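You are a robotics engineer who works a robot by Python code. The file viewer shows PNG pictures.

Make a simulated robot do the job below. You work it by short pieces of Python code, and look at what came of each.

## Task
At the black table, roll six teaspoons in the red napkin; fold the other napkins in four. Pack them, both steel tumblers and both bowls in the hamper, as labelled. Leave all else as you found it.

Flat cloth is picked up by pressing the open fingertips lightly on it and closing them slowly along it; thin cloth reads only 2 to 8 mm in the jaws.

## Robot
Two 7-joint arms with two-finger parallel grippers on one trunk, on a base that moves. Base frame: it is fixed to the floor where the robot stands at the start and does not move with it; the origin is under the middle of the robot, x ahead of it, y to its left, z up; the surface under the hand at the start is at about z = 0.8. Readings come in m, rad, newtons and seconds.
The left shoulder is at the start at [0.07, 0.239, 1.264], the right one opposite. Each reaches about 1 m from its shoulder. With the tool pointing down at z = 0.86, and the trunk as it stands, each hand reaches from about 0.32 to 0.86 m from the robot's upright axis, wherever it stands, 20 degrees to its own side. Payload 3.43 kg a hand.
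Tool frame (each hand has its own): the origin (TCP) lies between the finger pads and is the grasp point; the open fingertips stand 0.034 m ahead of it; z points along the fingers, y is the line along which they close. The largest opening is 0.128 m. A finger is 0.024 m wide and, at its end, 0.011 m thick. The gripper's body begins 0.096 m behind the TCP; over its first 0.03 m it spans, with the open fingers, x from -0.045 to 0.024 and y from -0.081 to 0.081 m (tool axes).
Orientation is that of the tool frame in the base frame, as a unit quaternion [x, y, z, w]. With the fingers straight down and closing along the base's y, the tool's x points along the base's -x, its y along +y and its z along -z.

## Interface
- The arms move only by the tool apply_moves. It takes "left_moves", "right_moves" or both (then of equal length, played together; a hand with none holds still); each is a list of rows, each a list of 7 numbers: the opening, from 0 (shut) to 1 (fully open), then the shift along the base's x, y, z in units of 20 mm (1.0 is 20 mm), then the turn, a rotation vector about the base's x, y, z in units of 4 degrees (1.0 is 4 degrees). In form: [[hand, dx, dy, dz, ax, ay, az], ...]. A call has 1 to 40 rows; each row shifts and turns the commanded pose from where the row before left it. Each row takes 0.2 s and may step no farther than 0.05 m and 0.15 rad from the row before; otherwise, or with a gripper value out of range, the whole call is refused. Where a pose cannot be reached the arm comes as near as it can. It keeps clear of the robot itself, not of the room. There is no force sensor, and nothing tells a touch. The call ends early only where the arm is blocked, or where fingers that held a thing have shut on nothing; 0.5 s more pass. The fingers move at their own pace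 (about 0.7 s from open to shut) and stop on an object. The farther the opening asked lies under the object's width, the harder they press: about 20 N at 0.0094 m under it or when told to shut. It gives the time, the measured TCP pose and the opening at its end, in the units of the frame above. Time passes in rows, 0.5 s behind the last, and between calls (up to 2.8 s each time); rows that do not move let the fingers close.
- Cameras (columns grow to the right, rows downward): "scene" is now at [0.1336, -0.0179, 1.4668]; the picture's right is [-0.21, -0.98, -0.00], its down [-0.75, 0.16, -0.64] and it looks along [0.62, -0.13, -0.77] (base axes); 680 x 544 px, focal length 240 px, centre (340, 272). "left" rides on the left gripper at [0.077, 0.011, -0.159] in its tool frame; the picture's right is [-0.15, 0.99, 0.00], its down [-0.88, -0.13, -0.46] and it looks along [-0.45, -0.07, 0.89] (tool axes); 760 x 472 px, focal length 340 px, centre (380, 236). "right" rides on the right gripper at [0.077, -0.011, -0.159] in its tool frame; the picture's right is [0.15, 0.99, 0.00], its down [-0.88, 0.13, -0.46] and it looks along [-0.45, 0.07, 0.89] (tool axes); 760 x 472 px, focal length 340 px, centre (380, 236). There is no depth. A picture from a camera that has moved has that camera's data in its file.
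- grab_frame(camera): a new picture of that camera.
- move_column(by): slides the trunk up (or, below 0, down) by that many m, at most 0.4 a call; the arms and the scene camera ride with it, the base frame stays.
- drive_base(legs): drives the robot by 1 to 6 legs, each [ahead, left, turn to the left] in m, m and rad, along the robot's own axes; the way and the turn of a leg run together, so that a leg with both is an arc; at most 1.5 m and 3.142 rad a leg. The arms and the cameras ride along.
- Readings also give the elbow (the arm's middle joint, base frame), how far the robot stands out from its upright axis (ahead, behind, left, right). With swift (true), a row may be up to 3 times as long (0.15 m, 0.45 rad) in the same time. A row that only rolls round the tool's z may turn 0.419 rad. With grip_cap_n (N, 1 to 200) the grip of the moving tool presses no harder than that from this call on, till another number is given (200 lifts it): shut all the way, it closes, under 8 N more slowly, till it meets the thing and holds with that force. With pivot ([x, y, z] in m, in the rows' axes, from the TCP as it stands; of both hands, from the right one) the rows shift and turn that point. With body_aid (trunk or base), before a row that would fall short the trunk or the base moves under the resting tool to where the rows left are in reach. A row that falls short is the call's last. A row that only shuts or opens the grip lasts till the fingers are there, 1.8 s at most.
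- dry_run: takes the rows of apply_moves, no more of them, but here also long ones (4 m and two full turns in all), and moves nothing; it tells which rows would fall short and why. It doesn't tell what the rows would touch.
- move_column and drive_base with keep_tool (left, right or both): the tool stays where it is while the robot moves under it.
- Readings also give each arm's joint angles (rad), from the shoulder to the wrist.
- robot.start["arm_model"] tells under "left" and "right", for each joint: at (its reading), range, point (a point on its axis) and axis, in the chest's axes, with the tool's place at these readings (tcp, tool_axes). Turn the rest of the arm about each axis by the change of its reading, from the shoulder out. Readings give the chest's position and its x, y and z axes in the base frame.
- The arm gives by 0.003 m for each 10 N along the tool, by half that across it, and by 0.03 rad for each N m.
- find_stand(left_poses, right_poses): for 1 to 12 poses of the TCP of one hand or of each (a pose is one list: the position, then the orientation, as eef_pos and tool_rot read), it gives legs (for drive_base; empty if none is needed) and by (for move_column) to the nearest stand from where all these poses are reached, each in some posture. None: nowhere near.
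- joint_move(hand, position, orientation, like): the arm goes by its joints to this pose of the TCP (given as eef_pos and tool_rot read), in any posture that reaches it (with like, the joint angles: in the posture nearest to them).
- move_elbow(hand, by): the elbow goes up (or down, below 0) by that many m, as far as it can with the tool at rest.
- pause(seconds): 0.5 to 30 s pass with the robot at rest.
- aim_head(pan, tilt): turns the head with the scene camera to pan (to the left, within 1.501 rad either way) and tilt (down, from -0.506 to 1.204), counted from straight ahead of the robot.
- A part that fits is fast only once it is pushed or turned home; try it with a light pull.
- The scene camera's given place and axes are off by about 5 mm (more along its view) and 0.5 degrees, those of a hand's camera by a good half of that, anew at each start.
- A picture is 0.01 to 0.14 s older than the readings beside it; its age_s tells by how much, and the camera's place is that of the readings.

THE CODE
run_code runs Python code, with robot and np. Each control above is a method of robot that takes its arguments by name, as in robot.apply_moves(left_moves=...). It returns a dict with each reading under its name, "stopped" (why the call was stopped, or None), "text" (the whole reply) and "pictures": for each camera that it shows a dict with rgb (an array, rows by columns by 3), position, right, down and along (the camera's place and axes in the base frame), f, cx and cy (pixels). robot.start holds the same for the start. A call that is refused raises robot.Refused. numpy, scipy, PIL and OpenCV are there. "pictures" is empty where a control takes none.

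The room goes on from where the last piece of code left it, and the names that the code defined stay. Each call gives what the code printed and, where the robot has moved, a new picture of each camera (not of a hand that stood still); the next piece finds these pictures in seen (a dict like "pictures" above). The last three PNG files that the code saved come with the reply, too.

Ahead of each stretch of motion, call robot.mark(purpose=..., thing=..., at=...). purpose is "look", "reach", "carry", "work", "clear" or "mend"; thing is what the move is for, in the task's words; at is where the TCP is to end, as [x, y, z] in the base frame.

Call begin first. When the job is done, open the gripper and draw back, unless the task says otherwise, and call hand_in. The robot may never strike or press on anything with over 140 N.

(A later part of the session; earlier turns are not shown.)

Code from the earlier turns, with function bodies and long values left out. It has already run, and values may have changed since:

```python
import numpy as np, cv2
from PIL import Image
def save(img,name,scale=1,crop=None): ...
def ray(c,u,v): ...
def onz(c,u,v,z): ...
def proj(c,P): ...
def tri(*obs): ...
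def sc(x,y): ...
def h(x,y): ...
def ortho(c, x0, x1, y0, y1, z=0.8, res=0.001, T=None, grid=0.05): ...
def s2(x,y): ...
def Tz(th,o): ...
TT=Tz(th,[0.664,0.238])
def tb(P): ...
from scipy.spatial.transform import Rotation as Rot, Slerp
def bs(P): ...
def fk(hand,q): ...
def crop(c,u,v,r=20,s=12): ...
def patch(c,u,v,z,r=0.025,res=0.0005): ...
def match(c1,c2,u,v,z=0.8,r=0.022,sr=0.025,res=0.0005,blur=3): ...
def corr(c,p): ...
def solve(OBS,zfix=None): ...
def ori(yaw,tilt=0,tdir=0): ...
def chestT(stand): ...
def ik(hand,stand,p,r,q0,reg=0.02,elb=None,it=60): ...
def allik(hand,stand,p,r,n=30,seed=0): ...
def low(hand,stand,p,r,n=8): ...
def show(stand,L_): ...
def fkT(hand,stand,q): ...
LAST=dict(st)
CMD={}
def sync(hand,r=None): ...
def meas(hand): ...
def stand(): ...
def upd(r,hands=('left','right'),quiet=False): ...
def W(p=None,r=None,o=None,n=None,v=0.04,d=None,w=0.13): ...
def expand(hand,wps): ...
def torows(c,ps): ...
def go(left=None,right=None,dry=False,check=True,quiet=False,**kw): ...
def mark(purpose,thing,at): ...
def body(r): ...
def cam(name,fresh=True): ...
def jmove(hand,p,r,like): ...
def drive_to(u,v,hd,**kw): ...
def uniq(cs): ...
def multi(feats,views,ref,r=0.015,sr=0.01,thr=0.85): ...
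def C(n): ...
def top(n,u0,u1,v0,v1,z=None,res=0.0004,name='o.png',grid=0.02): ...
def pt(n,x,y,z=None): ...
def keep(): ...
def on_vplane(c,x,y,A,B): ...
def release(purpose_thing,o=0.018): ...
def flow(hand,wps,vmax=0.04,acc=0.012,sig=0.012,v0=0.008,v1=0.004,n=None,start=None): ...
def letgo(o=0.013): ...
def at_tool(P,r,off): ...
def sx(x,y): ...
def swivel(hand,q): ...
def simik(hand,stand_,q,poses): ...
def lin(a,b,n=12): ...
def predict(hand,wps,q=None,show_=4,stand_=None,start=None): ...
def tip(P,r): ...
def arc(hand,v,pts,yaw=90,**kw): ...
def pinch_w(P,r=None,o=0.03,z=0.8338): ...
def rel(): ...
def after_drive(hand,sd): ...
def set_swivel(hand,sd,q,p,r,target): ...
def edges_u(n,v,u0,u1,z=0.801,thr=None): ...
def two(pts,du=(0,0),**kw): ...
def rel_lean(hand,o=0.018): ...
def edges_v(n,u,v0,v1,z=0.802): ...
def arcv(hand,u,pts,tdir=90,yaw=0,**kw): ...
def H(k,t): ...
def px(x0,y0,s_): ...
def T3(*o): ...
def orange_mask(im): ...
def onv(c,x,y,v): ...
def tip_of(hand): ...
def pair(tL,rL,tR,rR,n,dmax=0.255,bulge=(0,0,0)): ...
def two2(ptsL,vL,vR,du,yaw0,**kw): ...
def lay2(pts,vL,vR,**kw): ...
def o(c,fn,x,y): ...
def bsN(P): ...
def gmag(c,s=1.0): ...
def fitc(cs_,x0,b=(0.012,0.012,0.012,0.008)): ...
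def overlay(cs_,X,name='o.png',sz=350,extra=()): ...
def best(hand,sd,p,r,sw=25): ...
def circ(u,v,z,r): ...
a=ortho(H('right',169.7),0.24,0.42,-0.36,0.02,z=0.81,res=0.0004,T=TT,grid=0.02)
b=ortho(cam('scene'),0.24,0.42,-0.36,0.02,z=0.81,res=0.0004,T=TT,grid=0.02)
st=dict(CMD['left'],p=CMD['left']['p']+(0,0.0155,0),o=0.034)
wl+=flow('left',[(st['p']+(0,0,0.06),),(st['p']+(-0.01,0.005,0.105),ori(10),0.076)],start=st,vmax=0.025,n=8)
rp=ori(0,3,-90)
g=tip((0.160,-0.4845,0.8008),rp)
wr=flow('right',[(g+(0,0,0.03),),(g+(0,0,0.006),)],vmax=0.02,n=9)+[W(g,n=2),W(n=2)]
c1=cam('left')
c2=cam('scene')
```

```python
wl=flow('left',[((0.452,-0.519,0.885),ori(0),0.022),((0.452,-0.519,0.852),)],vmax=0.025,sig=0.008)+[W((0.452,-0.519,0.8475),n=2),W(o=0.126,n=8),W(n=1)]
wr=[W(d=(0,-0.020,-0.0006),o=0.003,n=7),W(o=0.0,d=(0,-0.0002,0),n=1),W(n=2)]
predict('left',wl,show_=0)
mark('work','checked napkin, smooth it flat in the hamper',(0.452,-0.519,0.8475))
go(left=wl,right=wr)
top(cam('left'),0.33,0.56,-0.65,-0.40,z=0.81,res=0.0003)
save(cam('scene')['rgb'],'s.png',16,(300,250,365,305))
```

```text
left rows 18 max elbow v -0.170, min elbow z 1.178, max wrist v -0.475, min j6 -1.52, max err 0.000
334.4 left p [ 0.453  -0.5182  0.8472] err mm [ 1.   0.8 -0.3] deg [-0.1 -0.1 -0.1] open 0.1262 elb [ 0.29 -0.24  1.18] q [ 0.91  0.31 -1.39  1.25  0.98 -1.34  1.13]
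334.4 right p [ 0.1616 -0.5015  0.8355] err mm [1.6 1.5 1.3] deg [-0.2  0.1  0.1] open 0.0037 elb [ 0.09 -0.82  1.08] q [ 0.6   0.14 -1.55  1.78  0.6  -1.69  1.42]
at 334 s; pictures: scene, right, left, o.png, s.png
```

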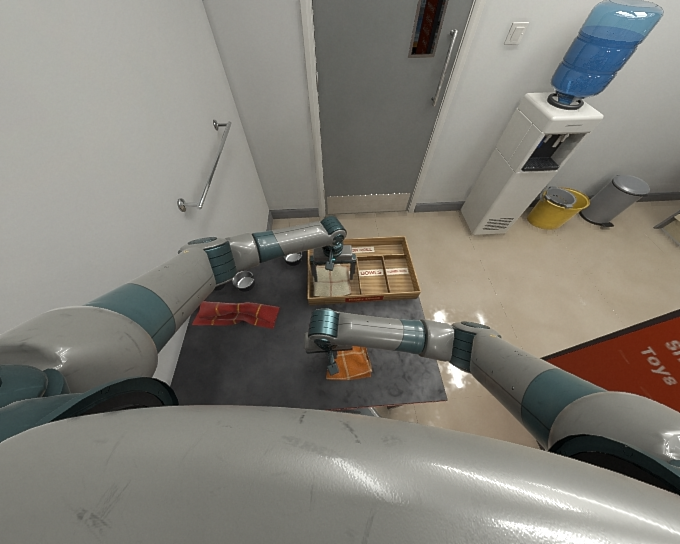

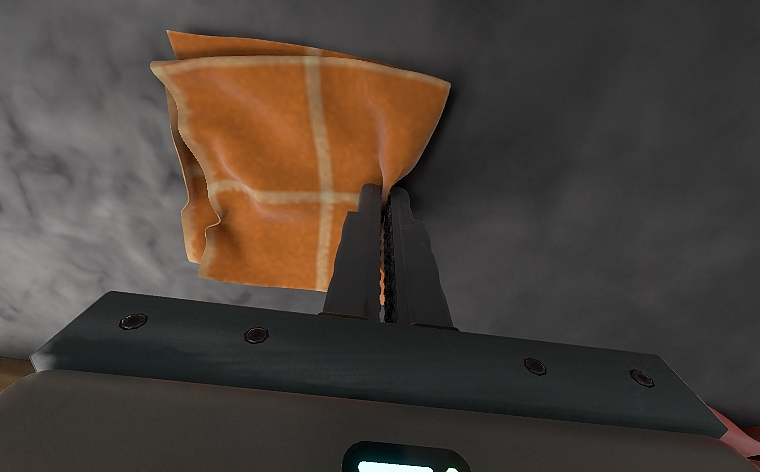

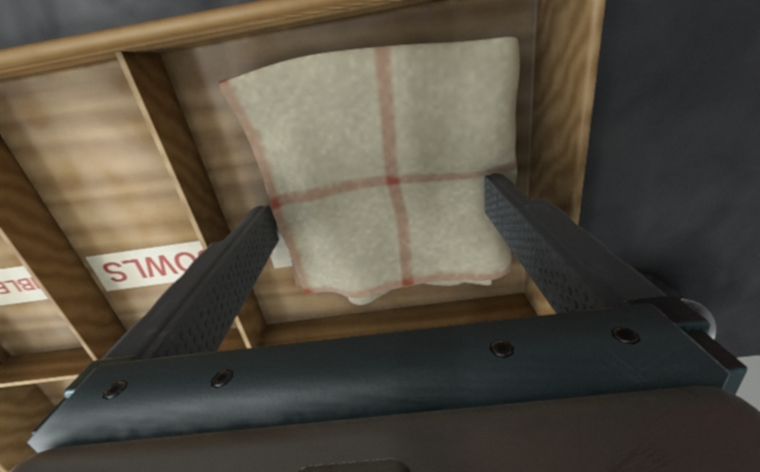

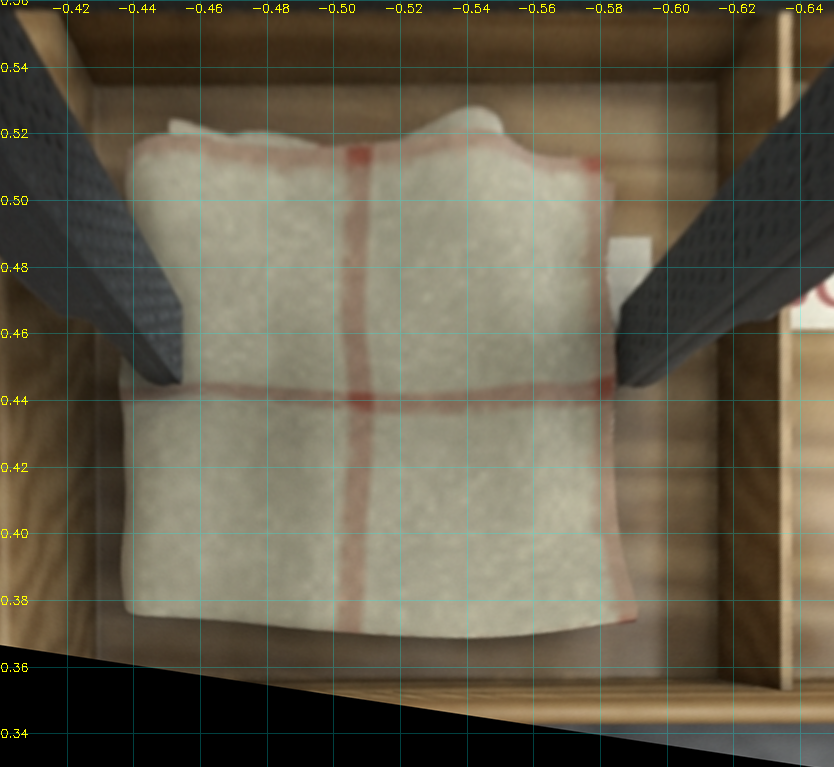

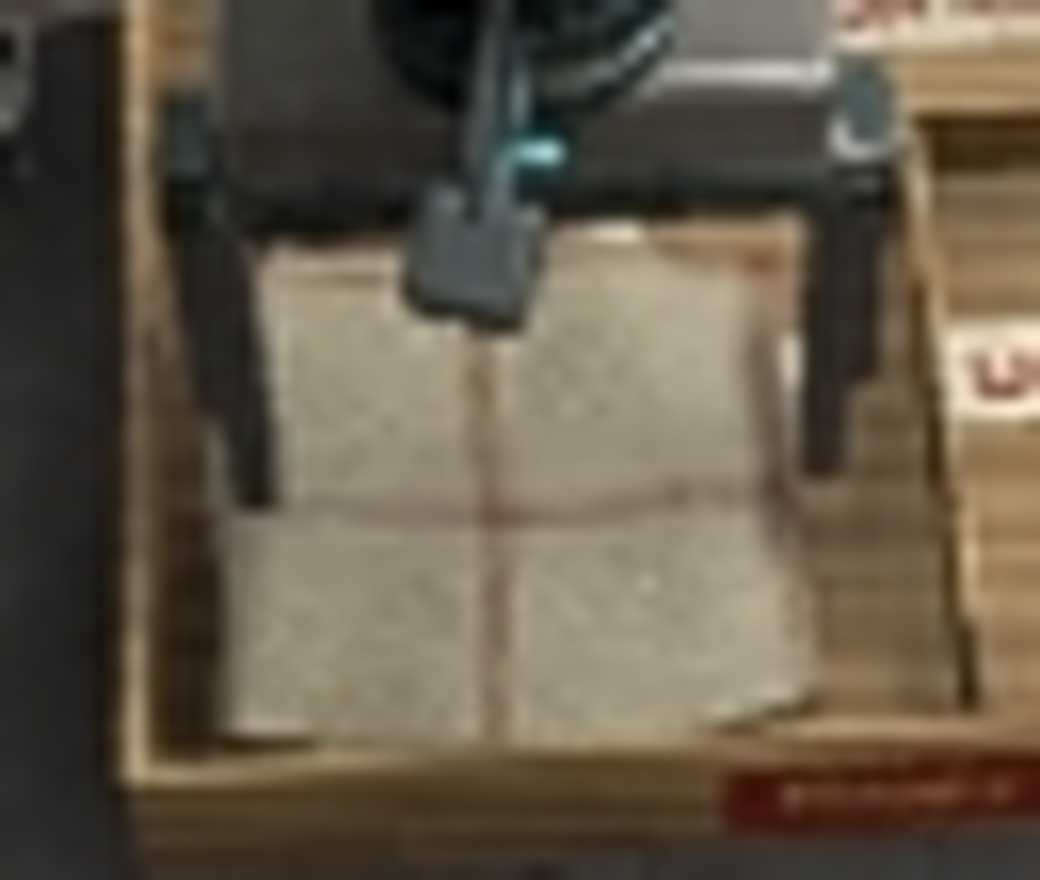

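```python
keep()
wr=flow('right',[((0.162,-0.515,0.90),),((0.19,-0.54,1.03),ori(0))],vmax=0.025)
wl=[W(d=(0,0,0.012),n=2)];st=dict(CMD['left'],p=CMD['left']['p']+(0,0,0.012))
wl+=flow('left',[((0.45,-0.515,0.92),None,0.12),((0.44,-0.48,0.955),ori(10),0.09)],start=st,vmax=0.025,n=len(wr)-2)
ql,_=predict('left',wl,show_=0);predict('right',wr,show_=0)
mark('carry','orange napkin',(0.4465,-0.488,0.855))
go(left=wl,right=wr)
def jsim(hand,p,r,sw,n=8):
    q0=np.array(LAST[hand+'_joint angles']);sd=stand();q=q0.copy();c=CMD[hand]
    for t in np.linspace(0,1,12)[1:]:
        pp=c['p']+(np.array(p)-c['p'])*t;rr=Rot.from_rotvec((r*c['r'].inv()).as_rotvec()*t)*c['r']
        q,e,_=ik(hand,sd,pp,rr,q);q=set_swivel(hand,sd,q,pp,rr,swivel(hand,q0)*(1-t)+sw*t)
    q,e,_=ik(hand,sd,p,r,q)
    for t in np.linspace(0,1,n+1):
        pp,RR,P=fkT(hand,sd,q0+(q-q0)*t);print('%.2f'%t,np.round(pp,3),'z',np.round(RR[:,2],2),'elb',np.round(P[3],2))
    print(np.round(q,2),e);return q
qj=jsim('left',(0.335,-0.165,0.93),ori(82,8,0),12)
save(cam('right')['rgb'],'r.png',3,(200,30,560,350))
save(cam('scene')['rgb'],'s.png',8,(290,240,410,380))
```

```text
left rows 10 max elbow v -0.174, min elbow z 1.181, max wrist v -0.480, min j6 -1.54, max err 0.000
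right rows 10 max elbow v -0.824, min elbow z 1.080, max wrist v -0.493, min j6 -2.01, max err 0.000
336.9 left p [ 0.4413 -0.4791  0.9548] err mm [ 1.3  0.9 -0.2] deg [-0.3 -0.1  0. ] open 0.0905 elb [ 0.3  -0.17  1.22] q [ 0.98  0.47 -1.3   1.59  1.04 -1.55  1.4 ]
336.9 right p [ 0.1919 -0.5385  1.0306] err mm [1.9 1.5 0.6] deg [-0.1  0.1  0.1] open 0.0037 elb [ 0.21 -0.87  1.22] q [ 1.07  0.22 -1.57  2.16  1.1  -1.75  1.73]
0.00 [ 0.441 -0.481  0.96 ] z [ 0.01 -0.01 -1.  ] elb [ 0.3  -0.17  1.22]
0.12 [ 0.438 -0.504  0.975] z [ 0.05 -0.1  -0.99] elb [ 0.28 -0.18  1.18]
0.25 [ 0.442 -0.508  0.989] z [ 0.09 -0.18 -0.98] elb [ 0.25 -0.18  1.15]
0.38 [ 0.448 -0.492  0.998] z [ 0.13 -0.23 -0.96] elb [ 0.22 -0.19  1.11]
0.50 [ 0.452 -0.456  0.999] z [ 0.17 -0.25 -0.95] elb [ 0.18 -0.19  1.09]
0.62 [ 0.449 -0.401  0.99 ] z [ 0.21 -0.23 -0.95] elb [ 0.14 -0.19  1.06]
0.75 [ 0.432 -0.331  0.973] z [ 0.22 -0.18 -0.96] elb [ 0.1  -0.19  1.04]
0.88 [ 0.395 -0.25   0.951] z [ 0.2  -0.1  -0.97] elb [ 0.05 -0.19  1.02]
1.00 [ 0.335 -0.165  0.93 ] z [ 0.14 -0.   -0.99] elb [-0.   -0.19  1.01]
[ 0.02  0.21  0.33  2.04  0.23 -1.99  1.39] 7.877215742229164e-07
at 338 s; pictures: scene, right, left, r.png, s.png
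```

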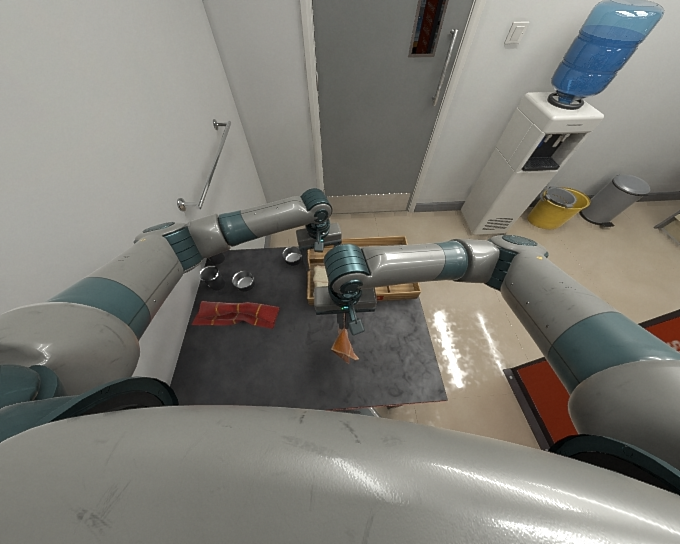

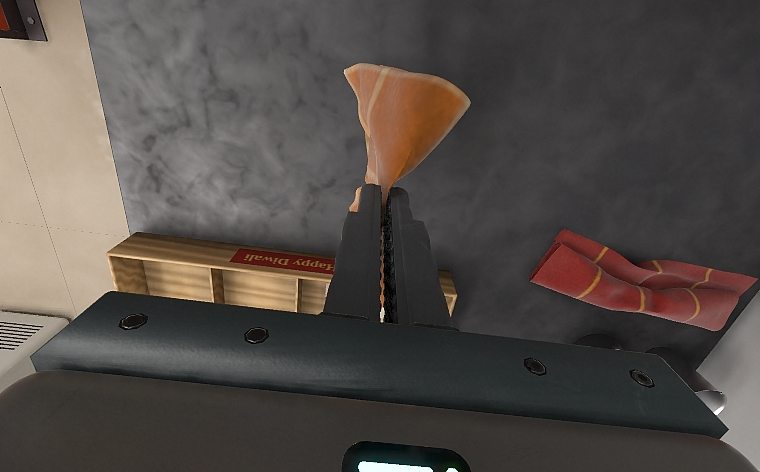

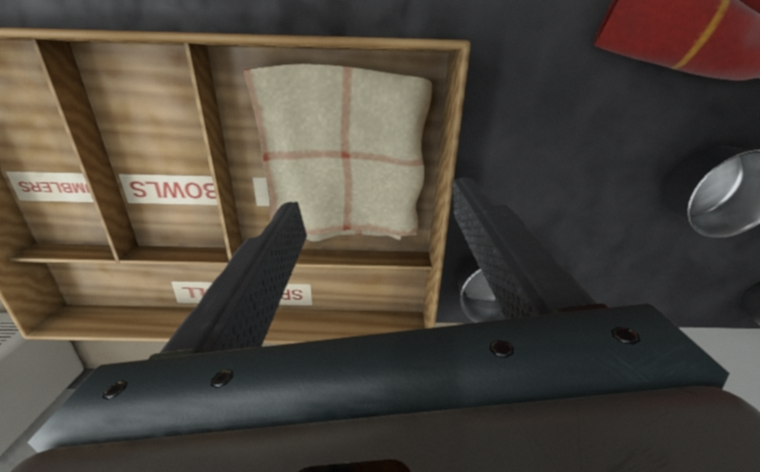

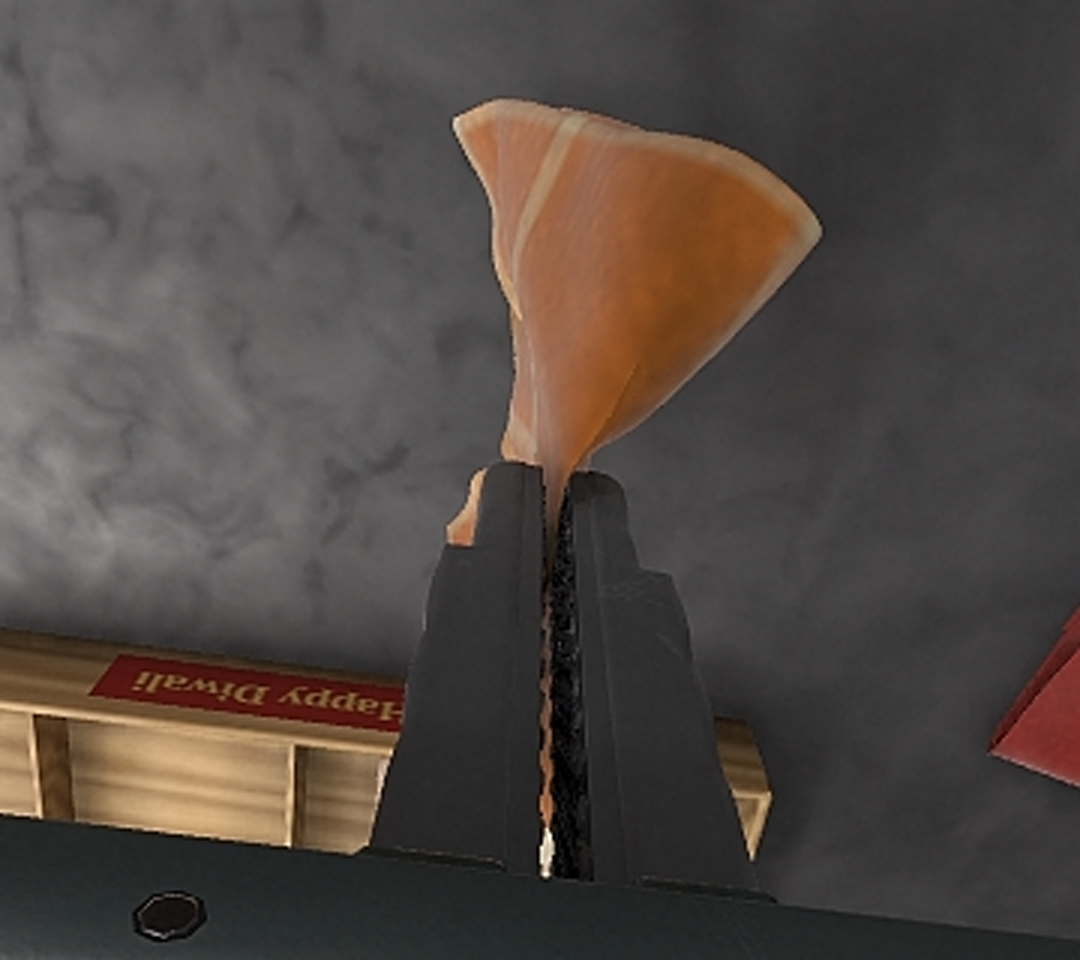

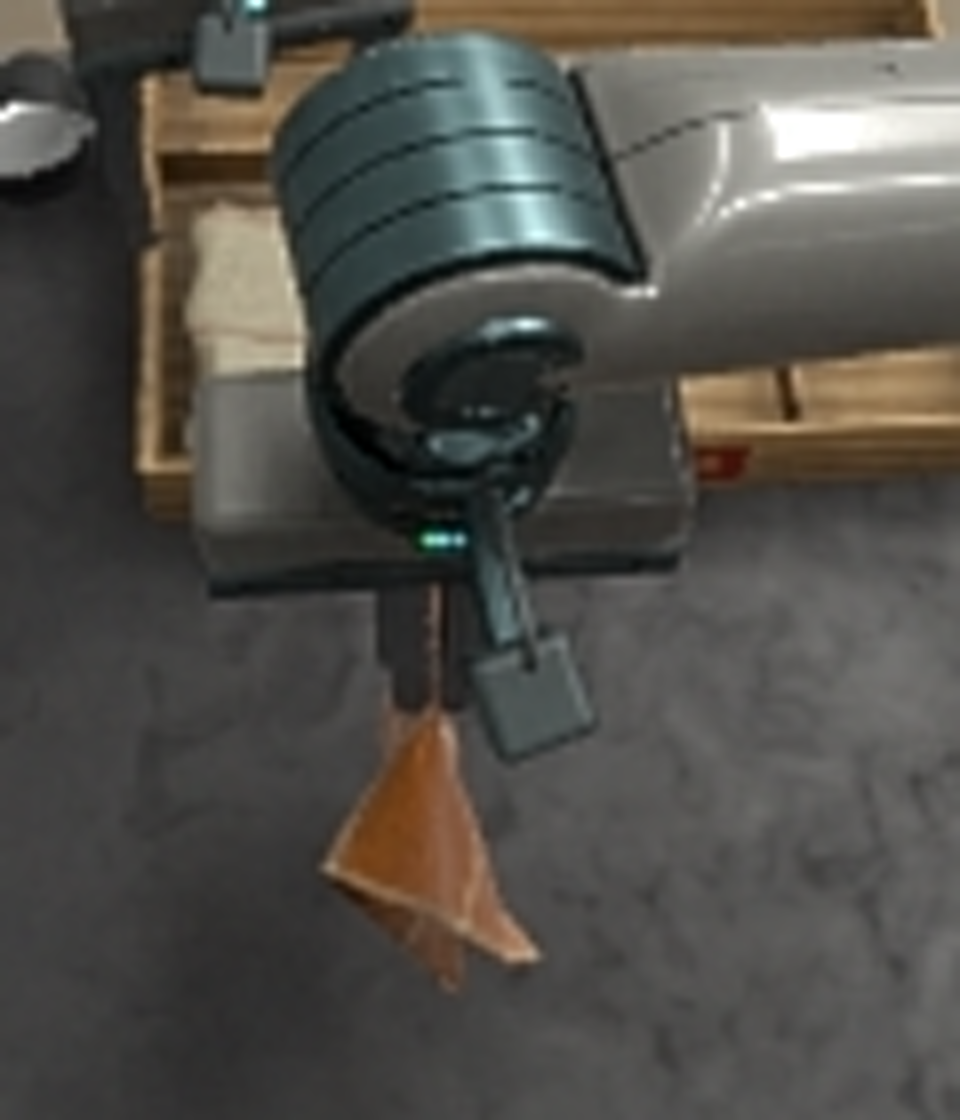

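```python
keep()
c1=cam('right');c2=cam('scene');f1=px(200,30,3);f2=px(290,240,8)
print(T3((c1,*f1(455,122)),(c2,*f2(538,960))),T3((c1,*f1(822,232)),(c2,*f2(324,868))),tip_of('right'))
for z in (0.87,0.88,0.89,0.9): print(z,pt(c2,*f2(453,992),z))
ph,rh=(0.33,-0.165,0.915),ori(82,10,0)
qj=jsim('left',ph,rh,16,n=4)
mark('reach','spoon roll',(0.335,-0.163,0.836))
jmove('left',ph,rh,qj)
top(cam('left'),0.24,0.42,-0.36,0.02,z=0.81,res=0.0003)
```

```text
(array([ 0.1271, -0.5761,  0.8742]), [0.0007, 0.0007]) (array([ 0.1305, -0.5008,  1.0027]), [0.0004, 0.0004]) [ 0.19  -0.54   0.996]
0.87 [ 0.1185 -0.5444  0.87  ]
0.88 [ 0.1163 -0.544   0.88  ]
0.89 [ 0.1142 -0.5436  0.89  ]
0.9 [ 0.1121 -0.5432  0.9   ]
0.00 [ 0.441 -0.481  0.96 ] z [ 0.01 -0.01 -1.  ] elb [ 0.3  -0.17  1.22]
0.25 [ 0.435 -0.509  0.98 ] z [ 0.07 -0.19 -0.98] elb [ 0.25 -0.18  1.14]
0.50 [ 0.441 -0.458  0.983] z [ 0.16 -0.27 -0.95] elb [ 0.17 -0.18  1.08]
0.75 [ 0.421 -0.335  0.955] z [ 0.23 -0.2  -0.95] elb [ 0.08 -0.18  1.04]
1.00 [ 0.33  -0.165  0.915] z [ 0.17 -0.   -0.98] elb [-0.02 -0.17  1.01]
[-0.04  0.24  0.3   2.04  0.27 -1.89  1.44] 0.0001860971470238025
342.4 left p [ 0.3294 -0.1655  0.9146] err mm [0. 0. 0.] deg [0. 0. 0.] open 0.0905 elb [-0.02 -0.17  1.01] q [-0.03  0.23  0.3   2.05  0.27 -1.9   1.44]
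at 342 s; pictures: scene, left, o.png
```

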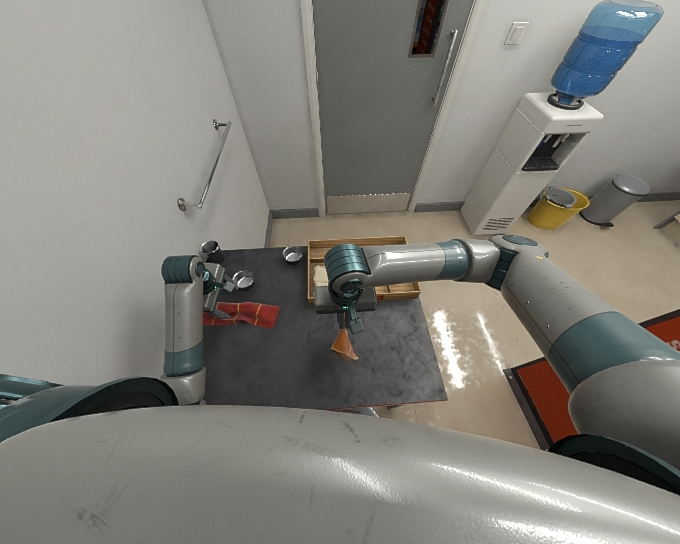

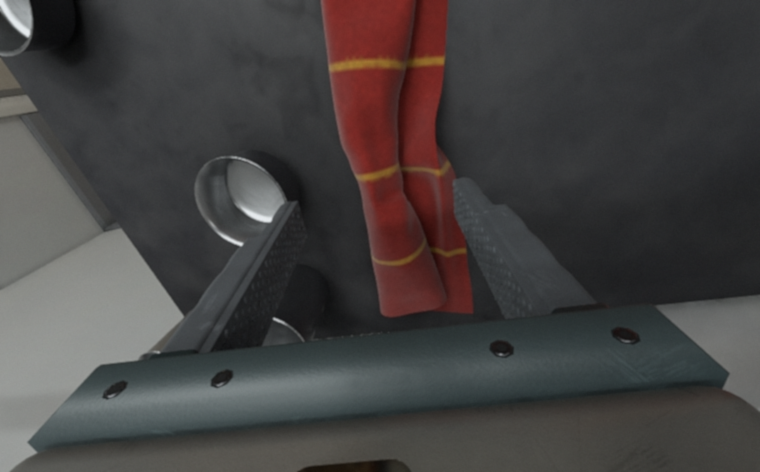

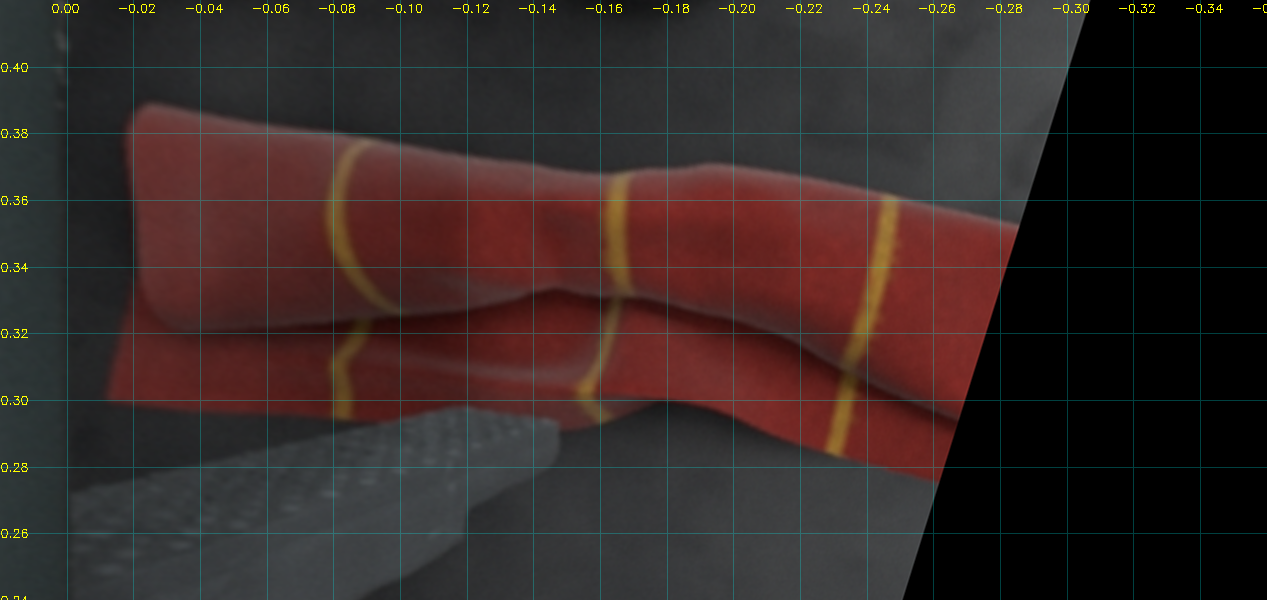

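```python
keep()
UN=0.4445
pts=[(0.40,-0.578,1.002),(UN,-0.582,0.992),(UN,-0.575,0.955),(UN,-0.545,0.912),(UN,-0.512,0.868),(UN,-0.49,0.835),(UN,-0.4845,0.819)]
wr=flow('right',[(tip(p,ori(0)),ori(0)) for p in pts],vmax=0.022,sig=0.008)
wl=flow('left',[((0.3305,-0.163,0.875),ori(82),0.094),((0.3305,-0.163,0.8365),)],vmax=0.012)
predict('left',wl,show_=0);predict('right',wr,show_=6)
mark('carry','orange napkin',wr[-1]['p'])
go(left=wl,right=wr)
top(cam('right'),0.33,0.56,-0.65,-0.40,z=0.82,res=0.0003)
save(cam('scene')['rgb'],'s.png',12,(295,240,385,310))
```

```text
left rows 8 max elbow v -0.172, min elbow z 1.014, max wrist v -0.163, min j6 -1.93, max err 0.000
0 [ 0.203 -0.542  1.03 ] q [ 1.07  0.23 -1.56  2.13  1.1  -1.73  1.69] e0.000 elb [ 0.21 -0.88  1.23] wr [ 0.2  -0.54  1.27]
6 [ 0.33  -0.565  1.034] q [ 1.16  0.24 -1.5   1.8   1.18 -1.63  1.35] e0.000 elb [ 0.23 -0.89  1.26] wr [ 0.33 -0.57  1.27]
12 [ 0.444 -0.58   1.017] q [ 1.2   0.16 -1.48  1.37  1.21 -1.53  1.03] e0.000 elb [ 0.25 -0.85  1.28] wr [ 0.44 -0.58  1.25]
18 [ 0.444 -0.516  0.908] q [ 1.07 -0.03 -1.55  1.07  1.11 -1.37  0.97] e0.000 elb [ 0.23 -0.77  1.23] wr [ 0.44 -0.52  1.14]
22 [ 0.444 -0.484  0.853] q [ 1.   -0.16 -1.57  0.82  1.09 -1.27  0.88] e0.000 elb [ 0.22 -0.71  1.2 ] wr [ 0.44 -0.48  1.09]
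right rows 23 max elbow v -0.711, min elbow z 1.205, max wrist v -0.485, min j6 -1.73, max err 0.000
347.5 left p [ 0.3303 -0.1627  0.8369] err mm [-0.2  0.3  0.4] deg [-0.2 -0.3  0.1] open 0.0933 elb [-0.01 -0.18  1.01] q [ 0.01  0.23  0.25  1.78  0.23 -1.84  1.41]
347.5 right p [ 0.4461 -0.4824  0.8526] err mm [ 1.6  2.1 -0.4] deg [-0.2  0.2  0.1] open 0.0037 elb [ 0.22 -0.71  1.2 ] q [ 1.   -0.16 -1.55  0.82  1.07 -1.28  0.88]
at 348 s; pictures: scene, right, left, o.png, s.png
```

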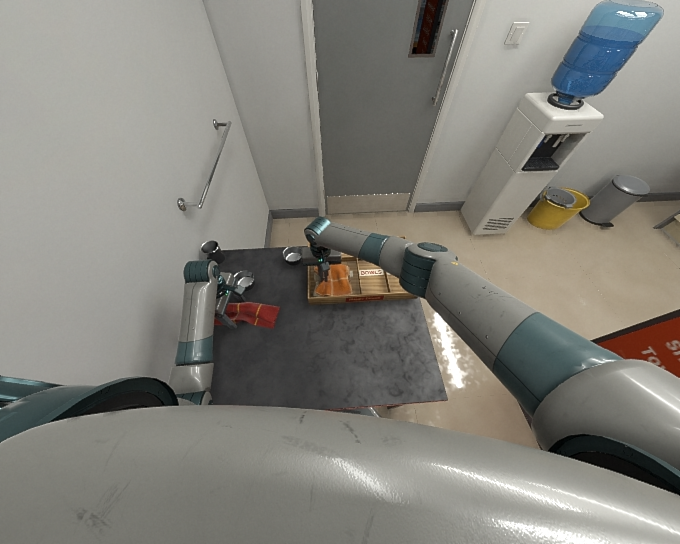

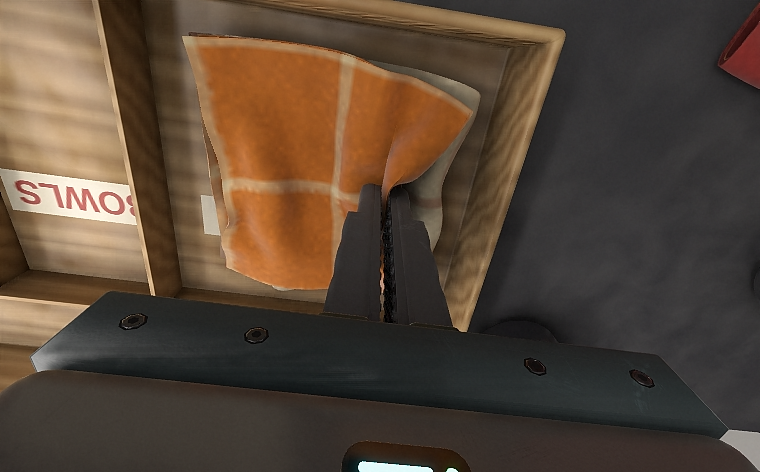

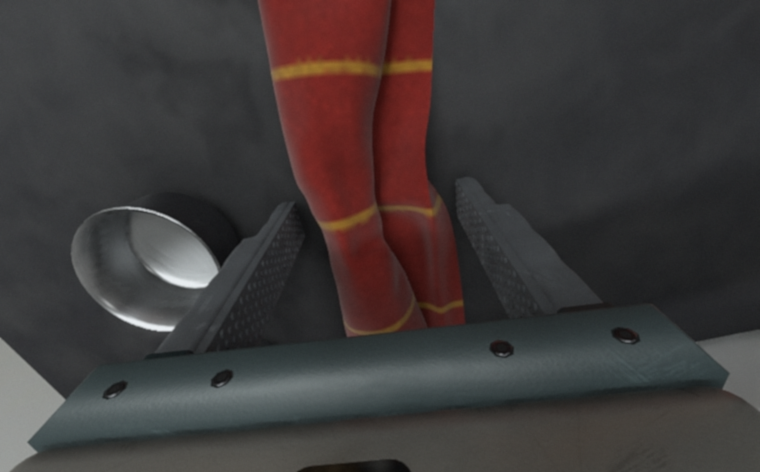

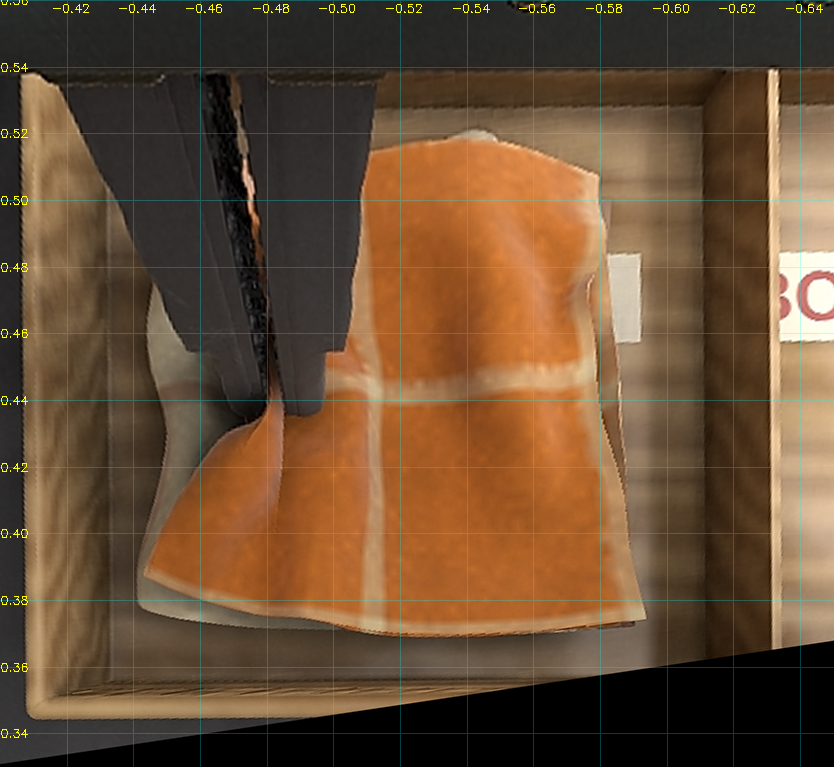

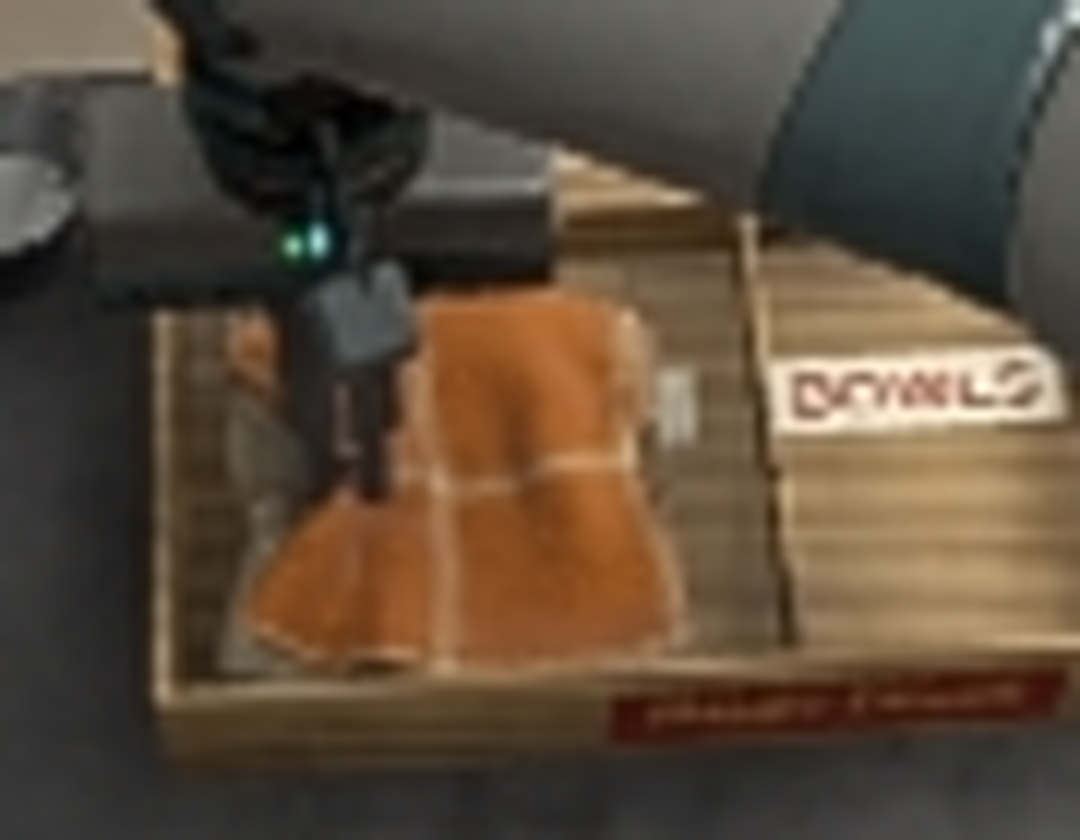

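```python
keep()
cd=np.array([np.cos(np.radians(-8)),np.sin(np.radians(-8)),0])
wr=[W(d=(0,0.0145,0),o=0.033,n=4),W(n=1),W(d=(0,0,0.012),n=2),W(d=(0,-0.004,0.04),n=3)]
wl=[W(d=cd*0.019+(0,0,-0.0005),o=0.026,n=8),W(o=0.0,n=2),W(n=3)]
mark('reach','spoon roll',CMD['left']['p']+cd*0.019)
go(left=wl,right=wr,grip_cap_n=10)
top(cam('right'),0.33,0.56,-0.65,-0.40,z=0.82,res=0.0003)
save(cam('scene')['rgb'],'s.png',7,(190,240,385,340))
top(cam('left'),0.24,0.42,-0.36,0.02,z=0.81,res=0.0003,name='o2.png')
```

```text
351.0 left p [ 0.3498 -0.1654  0.8364] err mm [0.5 0.3 0.4] deg [-0.2 -0.1 -0.1] open 0.0124 elb [ 0.01 -0.18  1.02] q [ 0.06  0.24  0.24  1.73  0.23 -1.83  1.4 ]
351.0 right p [ 0.4467 -0.4721  0.9044] err mm [ 2.2  1.9 -0.6] deg [-0.3  0.2  0.1] open 0.0335 elb [ 0.23 -0.72  1.23] q [ 1.06 -0.14 -1.54  0.96  1.1  -1.37  0.96]
at 352 s; pictures: scene, right, left, o.png, s.png, o2.png
```

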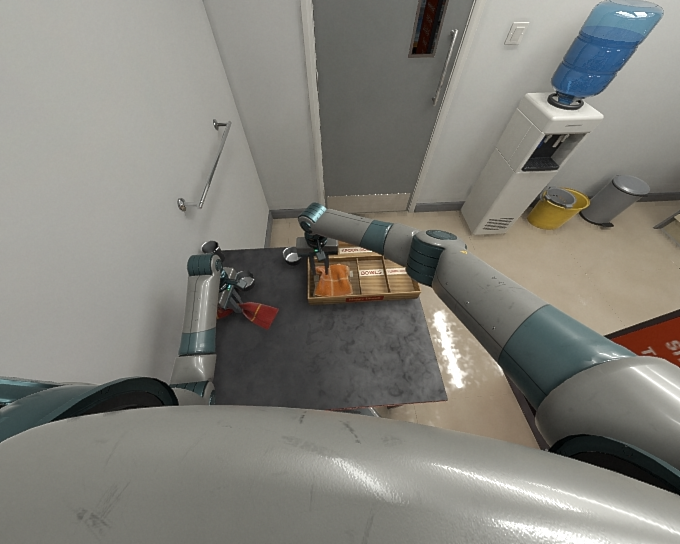

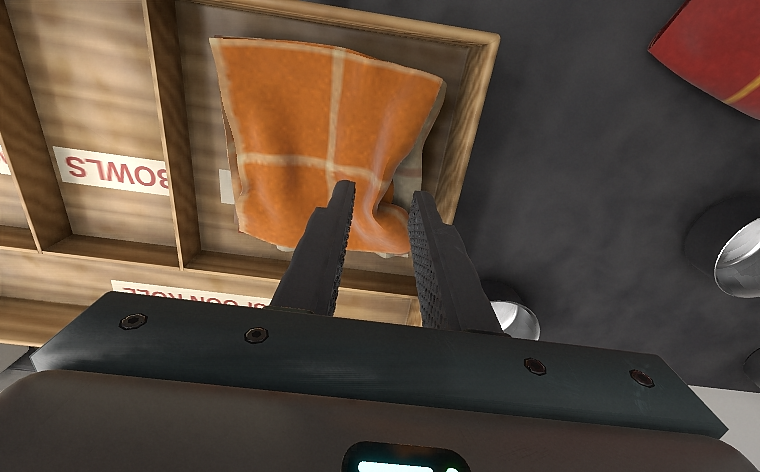

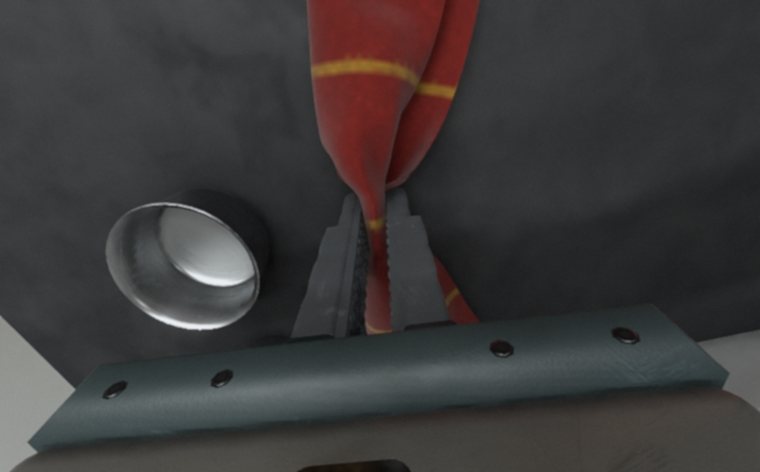

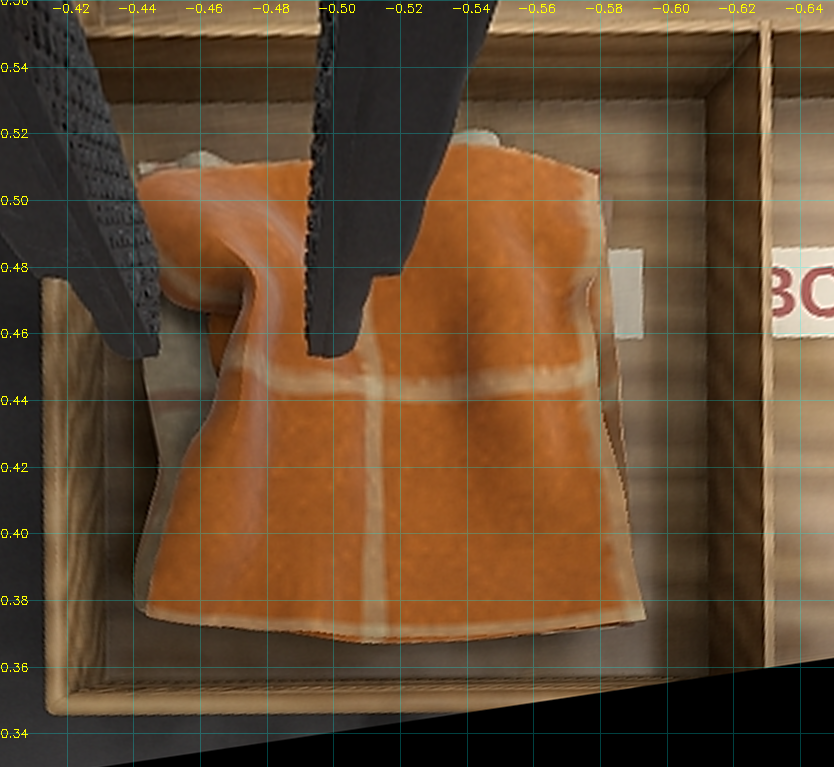

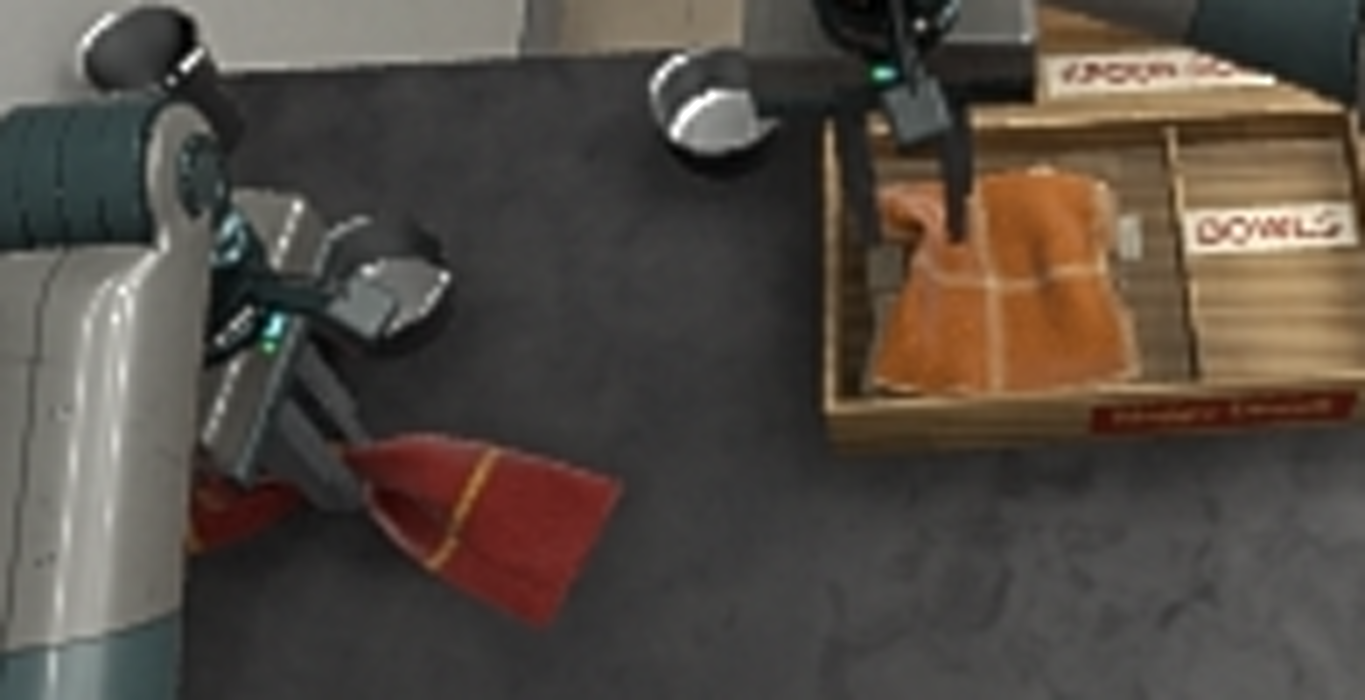

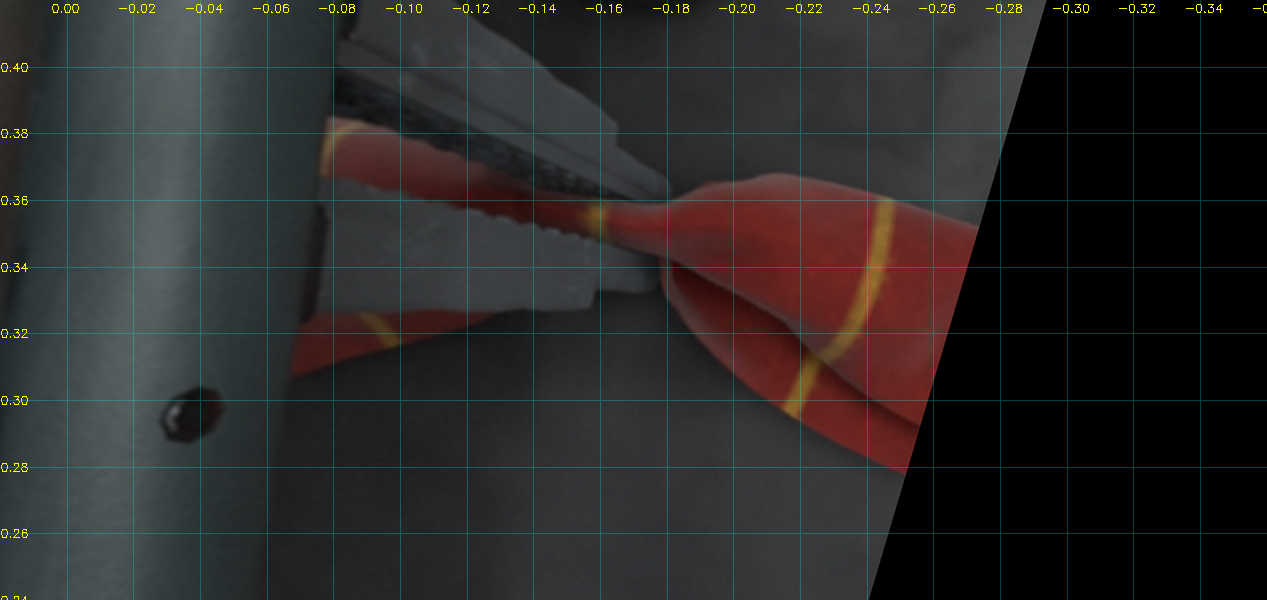

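```python
keep()
rs=ori(0,3,90)
g=tip((0.456,-0.4985,0.8175),rs)
wr=flow('right',[(g+(0,0,0.035),rs,0.018),(g+(0,0,0.005),)],vmax=0.02,sig=0.006,n=6)+[W(g,n=2),W(d=(0,0.018,0.0007),o=0.054,n=6),W(n=1)]
wl=flow('left',[((0.352,-0.17,0.885),ori(82,5,0)),((0.375,-0.20,0.945),ori(86,13,0))],vmax=0.015)
predict('left',wl,show_=4);predict('right',wr,show_=0)
mark('work','orange napkin, smooth it flat in the hamper',g)
go(left=wl,right=wr)
top(cam('right'),0.33,0.56,-0.65,-0.40,z=0.82,res=0.0003)
save(cam('scene')['rgb'],'s.png',7,(190,240,385,340))
```

```text
0 [ 0.35  -0.167  0.848] q [ 0.05  0.24  0.24  1.76  0.23 -1.84  1.41] e0.000 elb [ 0.01 -0.18  1.02] wr [ 0.34 -0.17  1.08]
4 [ 0.359 -0.179  0.903] q [ 0.05  0.22  0.26  1.93  0.22 -1.9   1.45] e0.000 elb [ 0.01 -0.19  1.02] wr [ 0.33 -0.18  1.14]
8 [ 0.375 -0.2    0.945] q [ 0.09  0.19  0.25  2.03  0.19 -1.93  1.51] e0.000 elb [ 0.02 -0.2   1.01] wr [ 0.32 -0.2   1.17]
left rows 9 max elbow v -0.180, min elbow z 1.014, max wrist v -0.167, min j6 -1.93, max err 0.000
right rows 15 max elbow v -0.707, min elbow z 1.202, max wrist v -0.485, min j6 -1.35, max err 0.000
355.1 left p [ 0.376  -0.1993  0.945 ] err mm [1.  0.7 0. ] deg [-0.1  0.1 -0. ] open 0.0115 elb [ 0.02 -0.2   1.01] q [ 0.09  0.19  0.25  2.04  0.19 -1.94  1.51]
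355.1 right p [ 0.4582 -0.4799  0.8519] err mm [ 2.2  2.3 -0.3] deg [-0.2  0.2 -0.1] open 0.0542 elb [ 0.22 -0.7   1.2 ] q [ 0.99 -0.17 -1.51  0.76  1.09 -1.24  0.81]
at 355 s; pictures: scene, right, left, o.png, s.png
```

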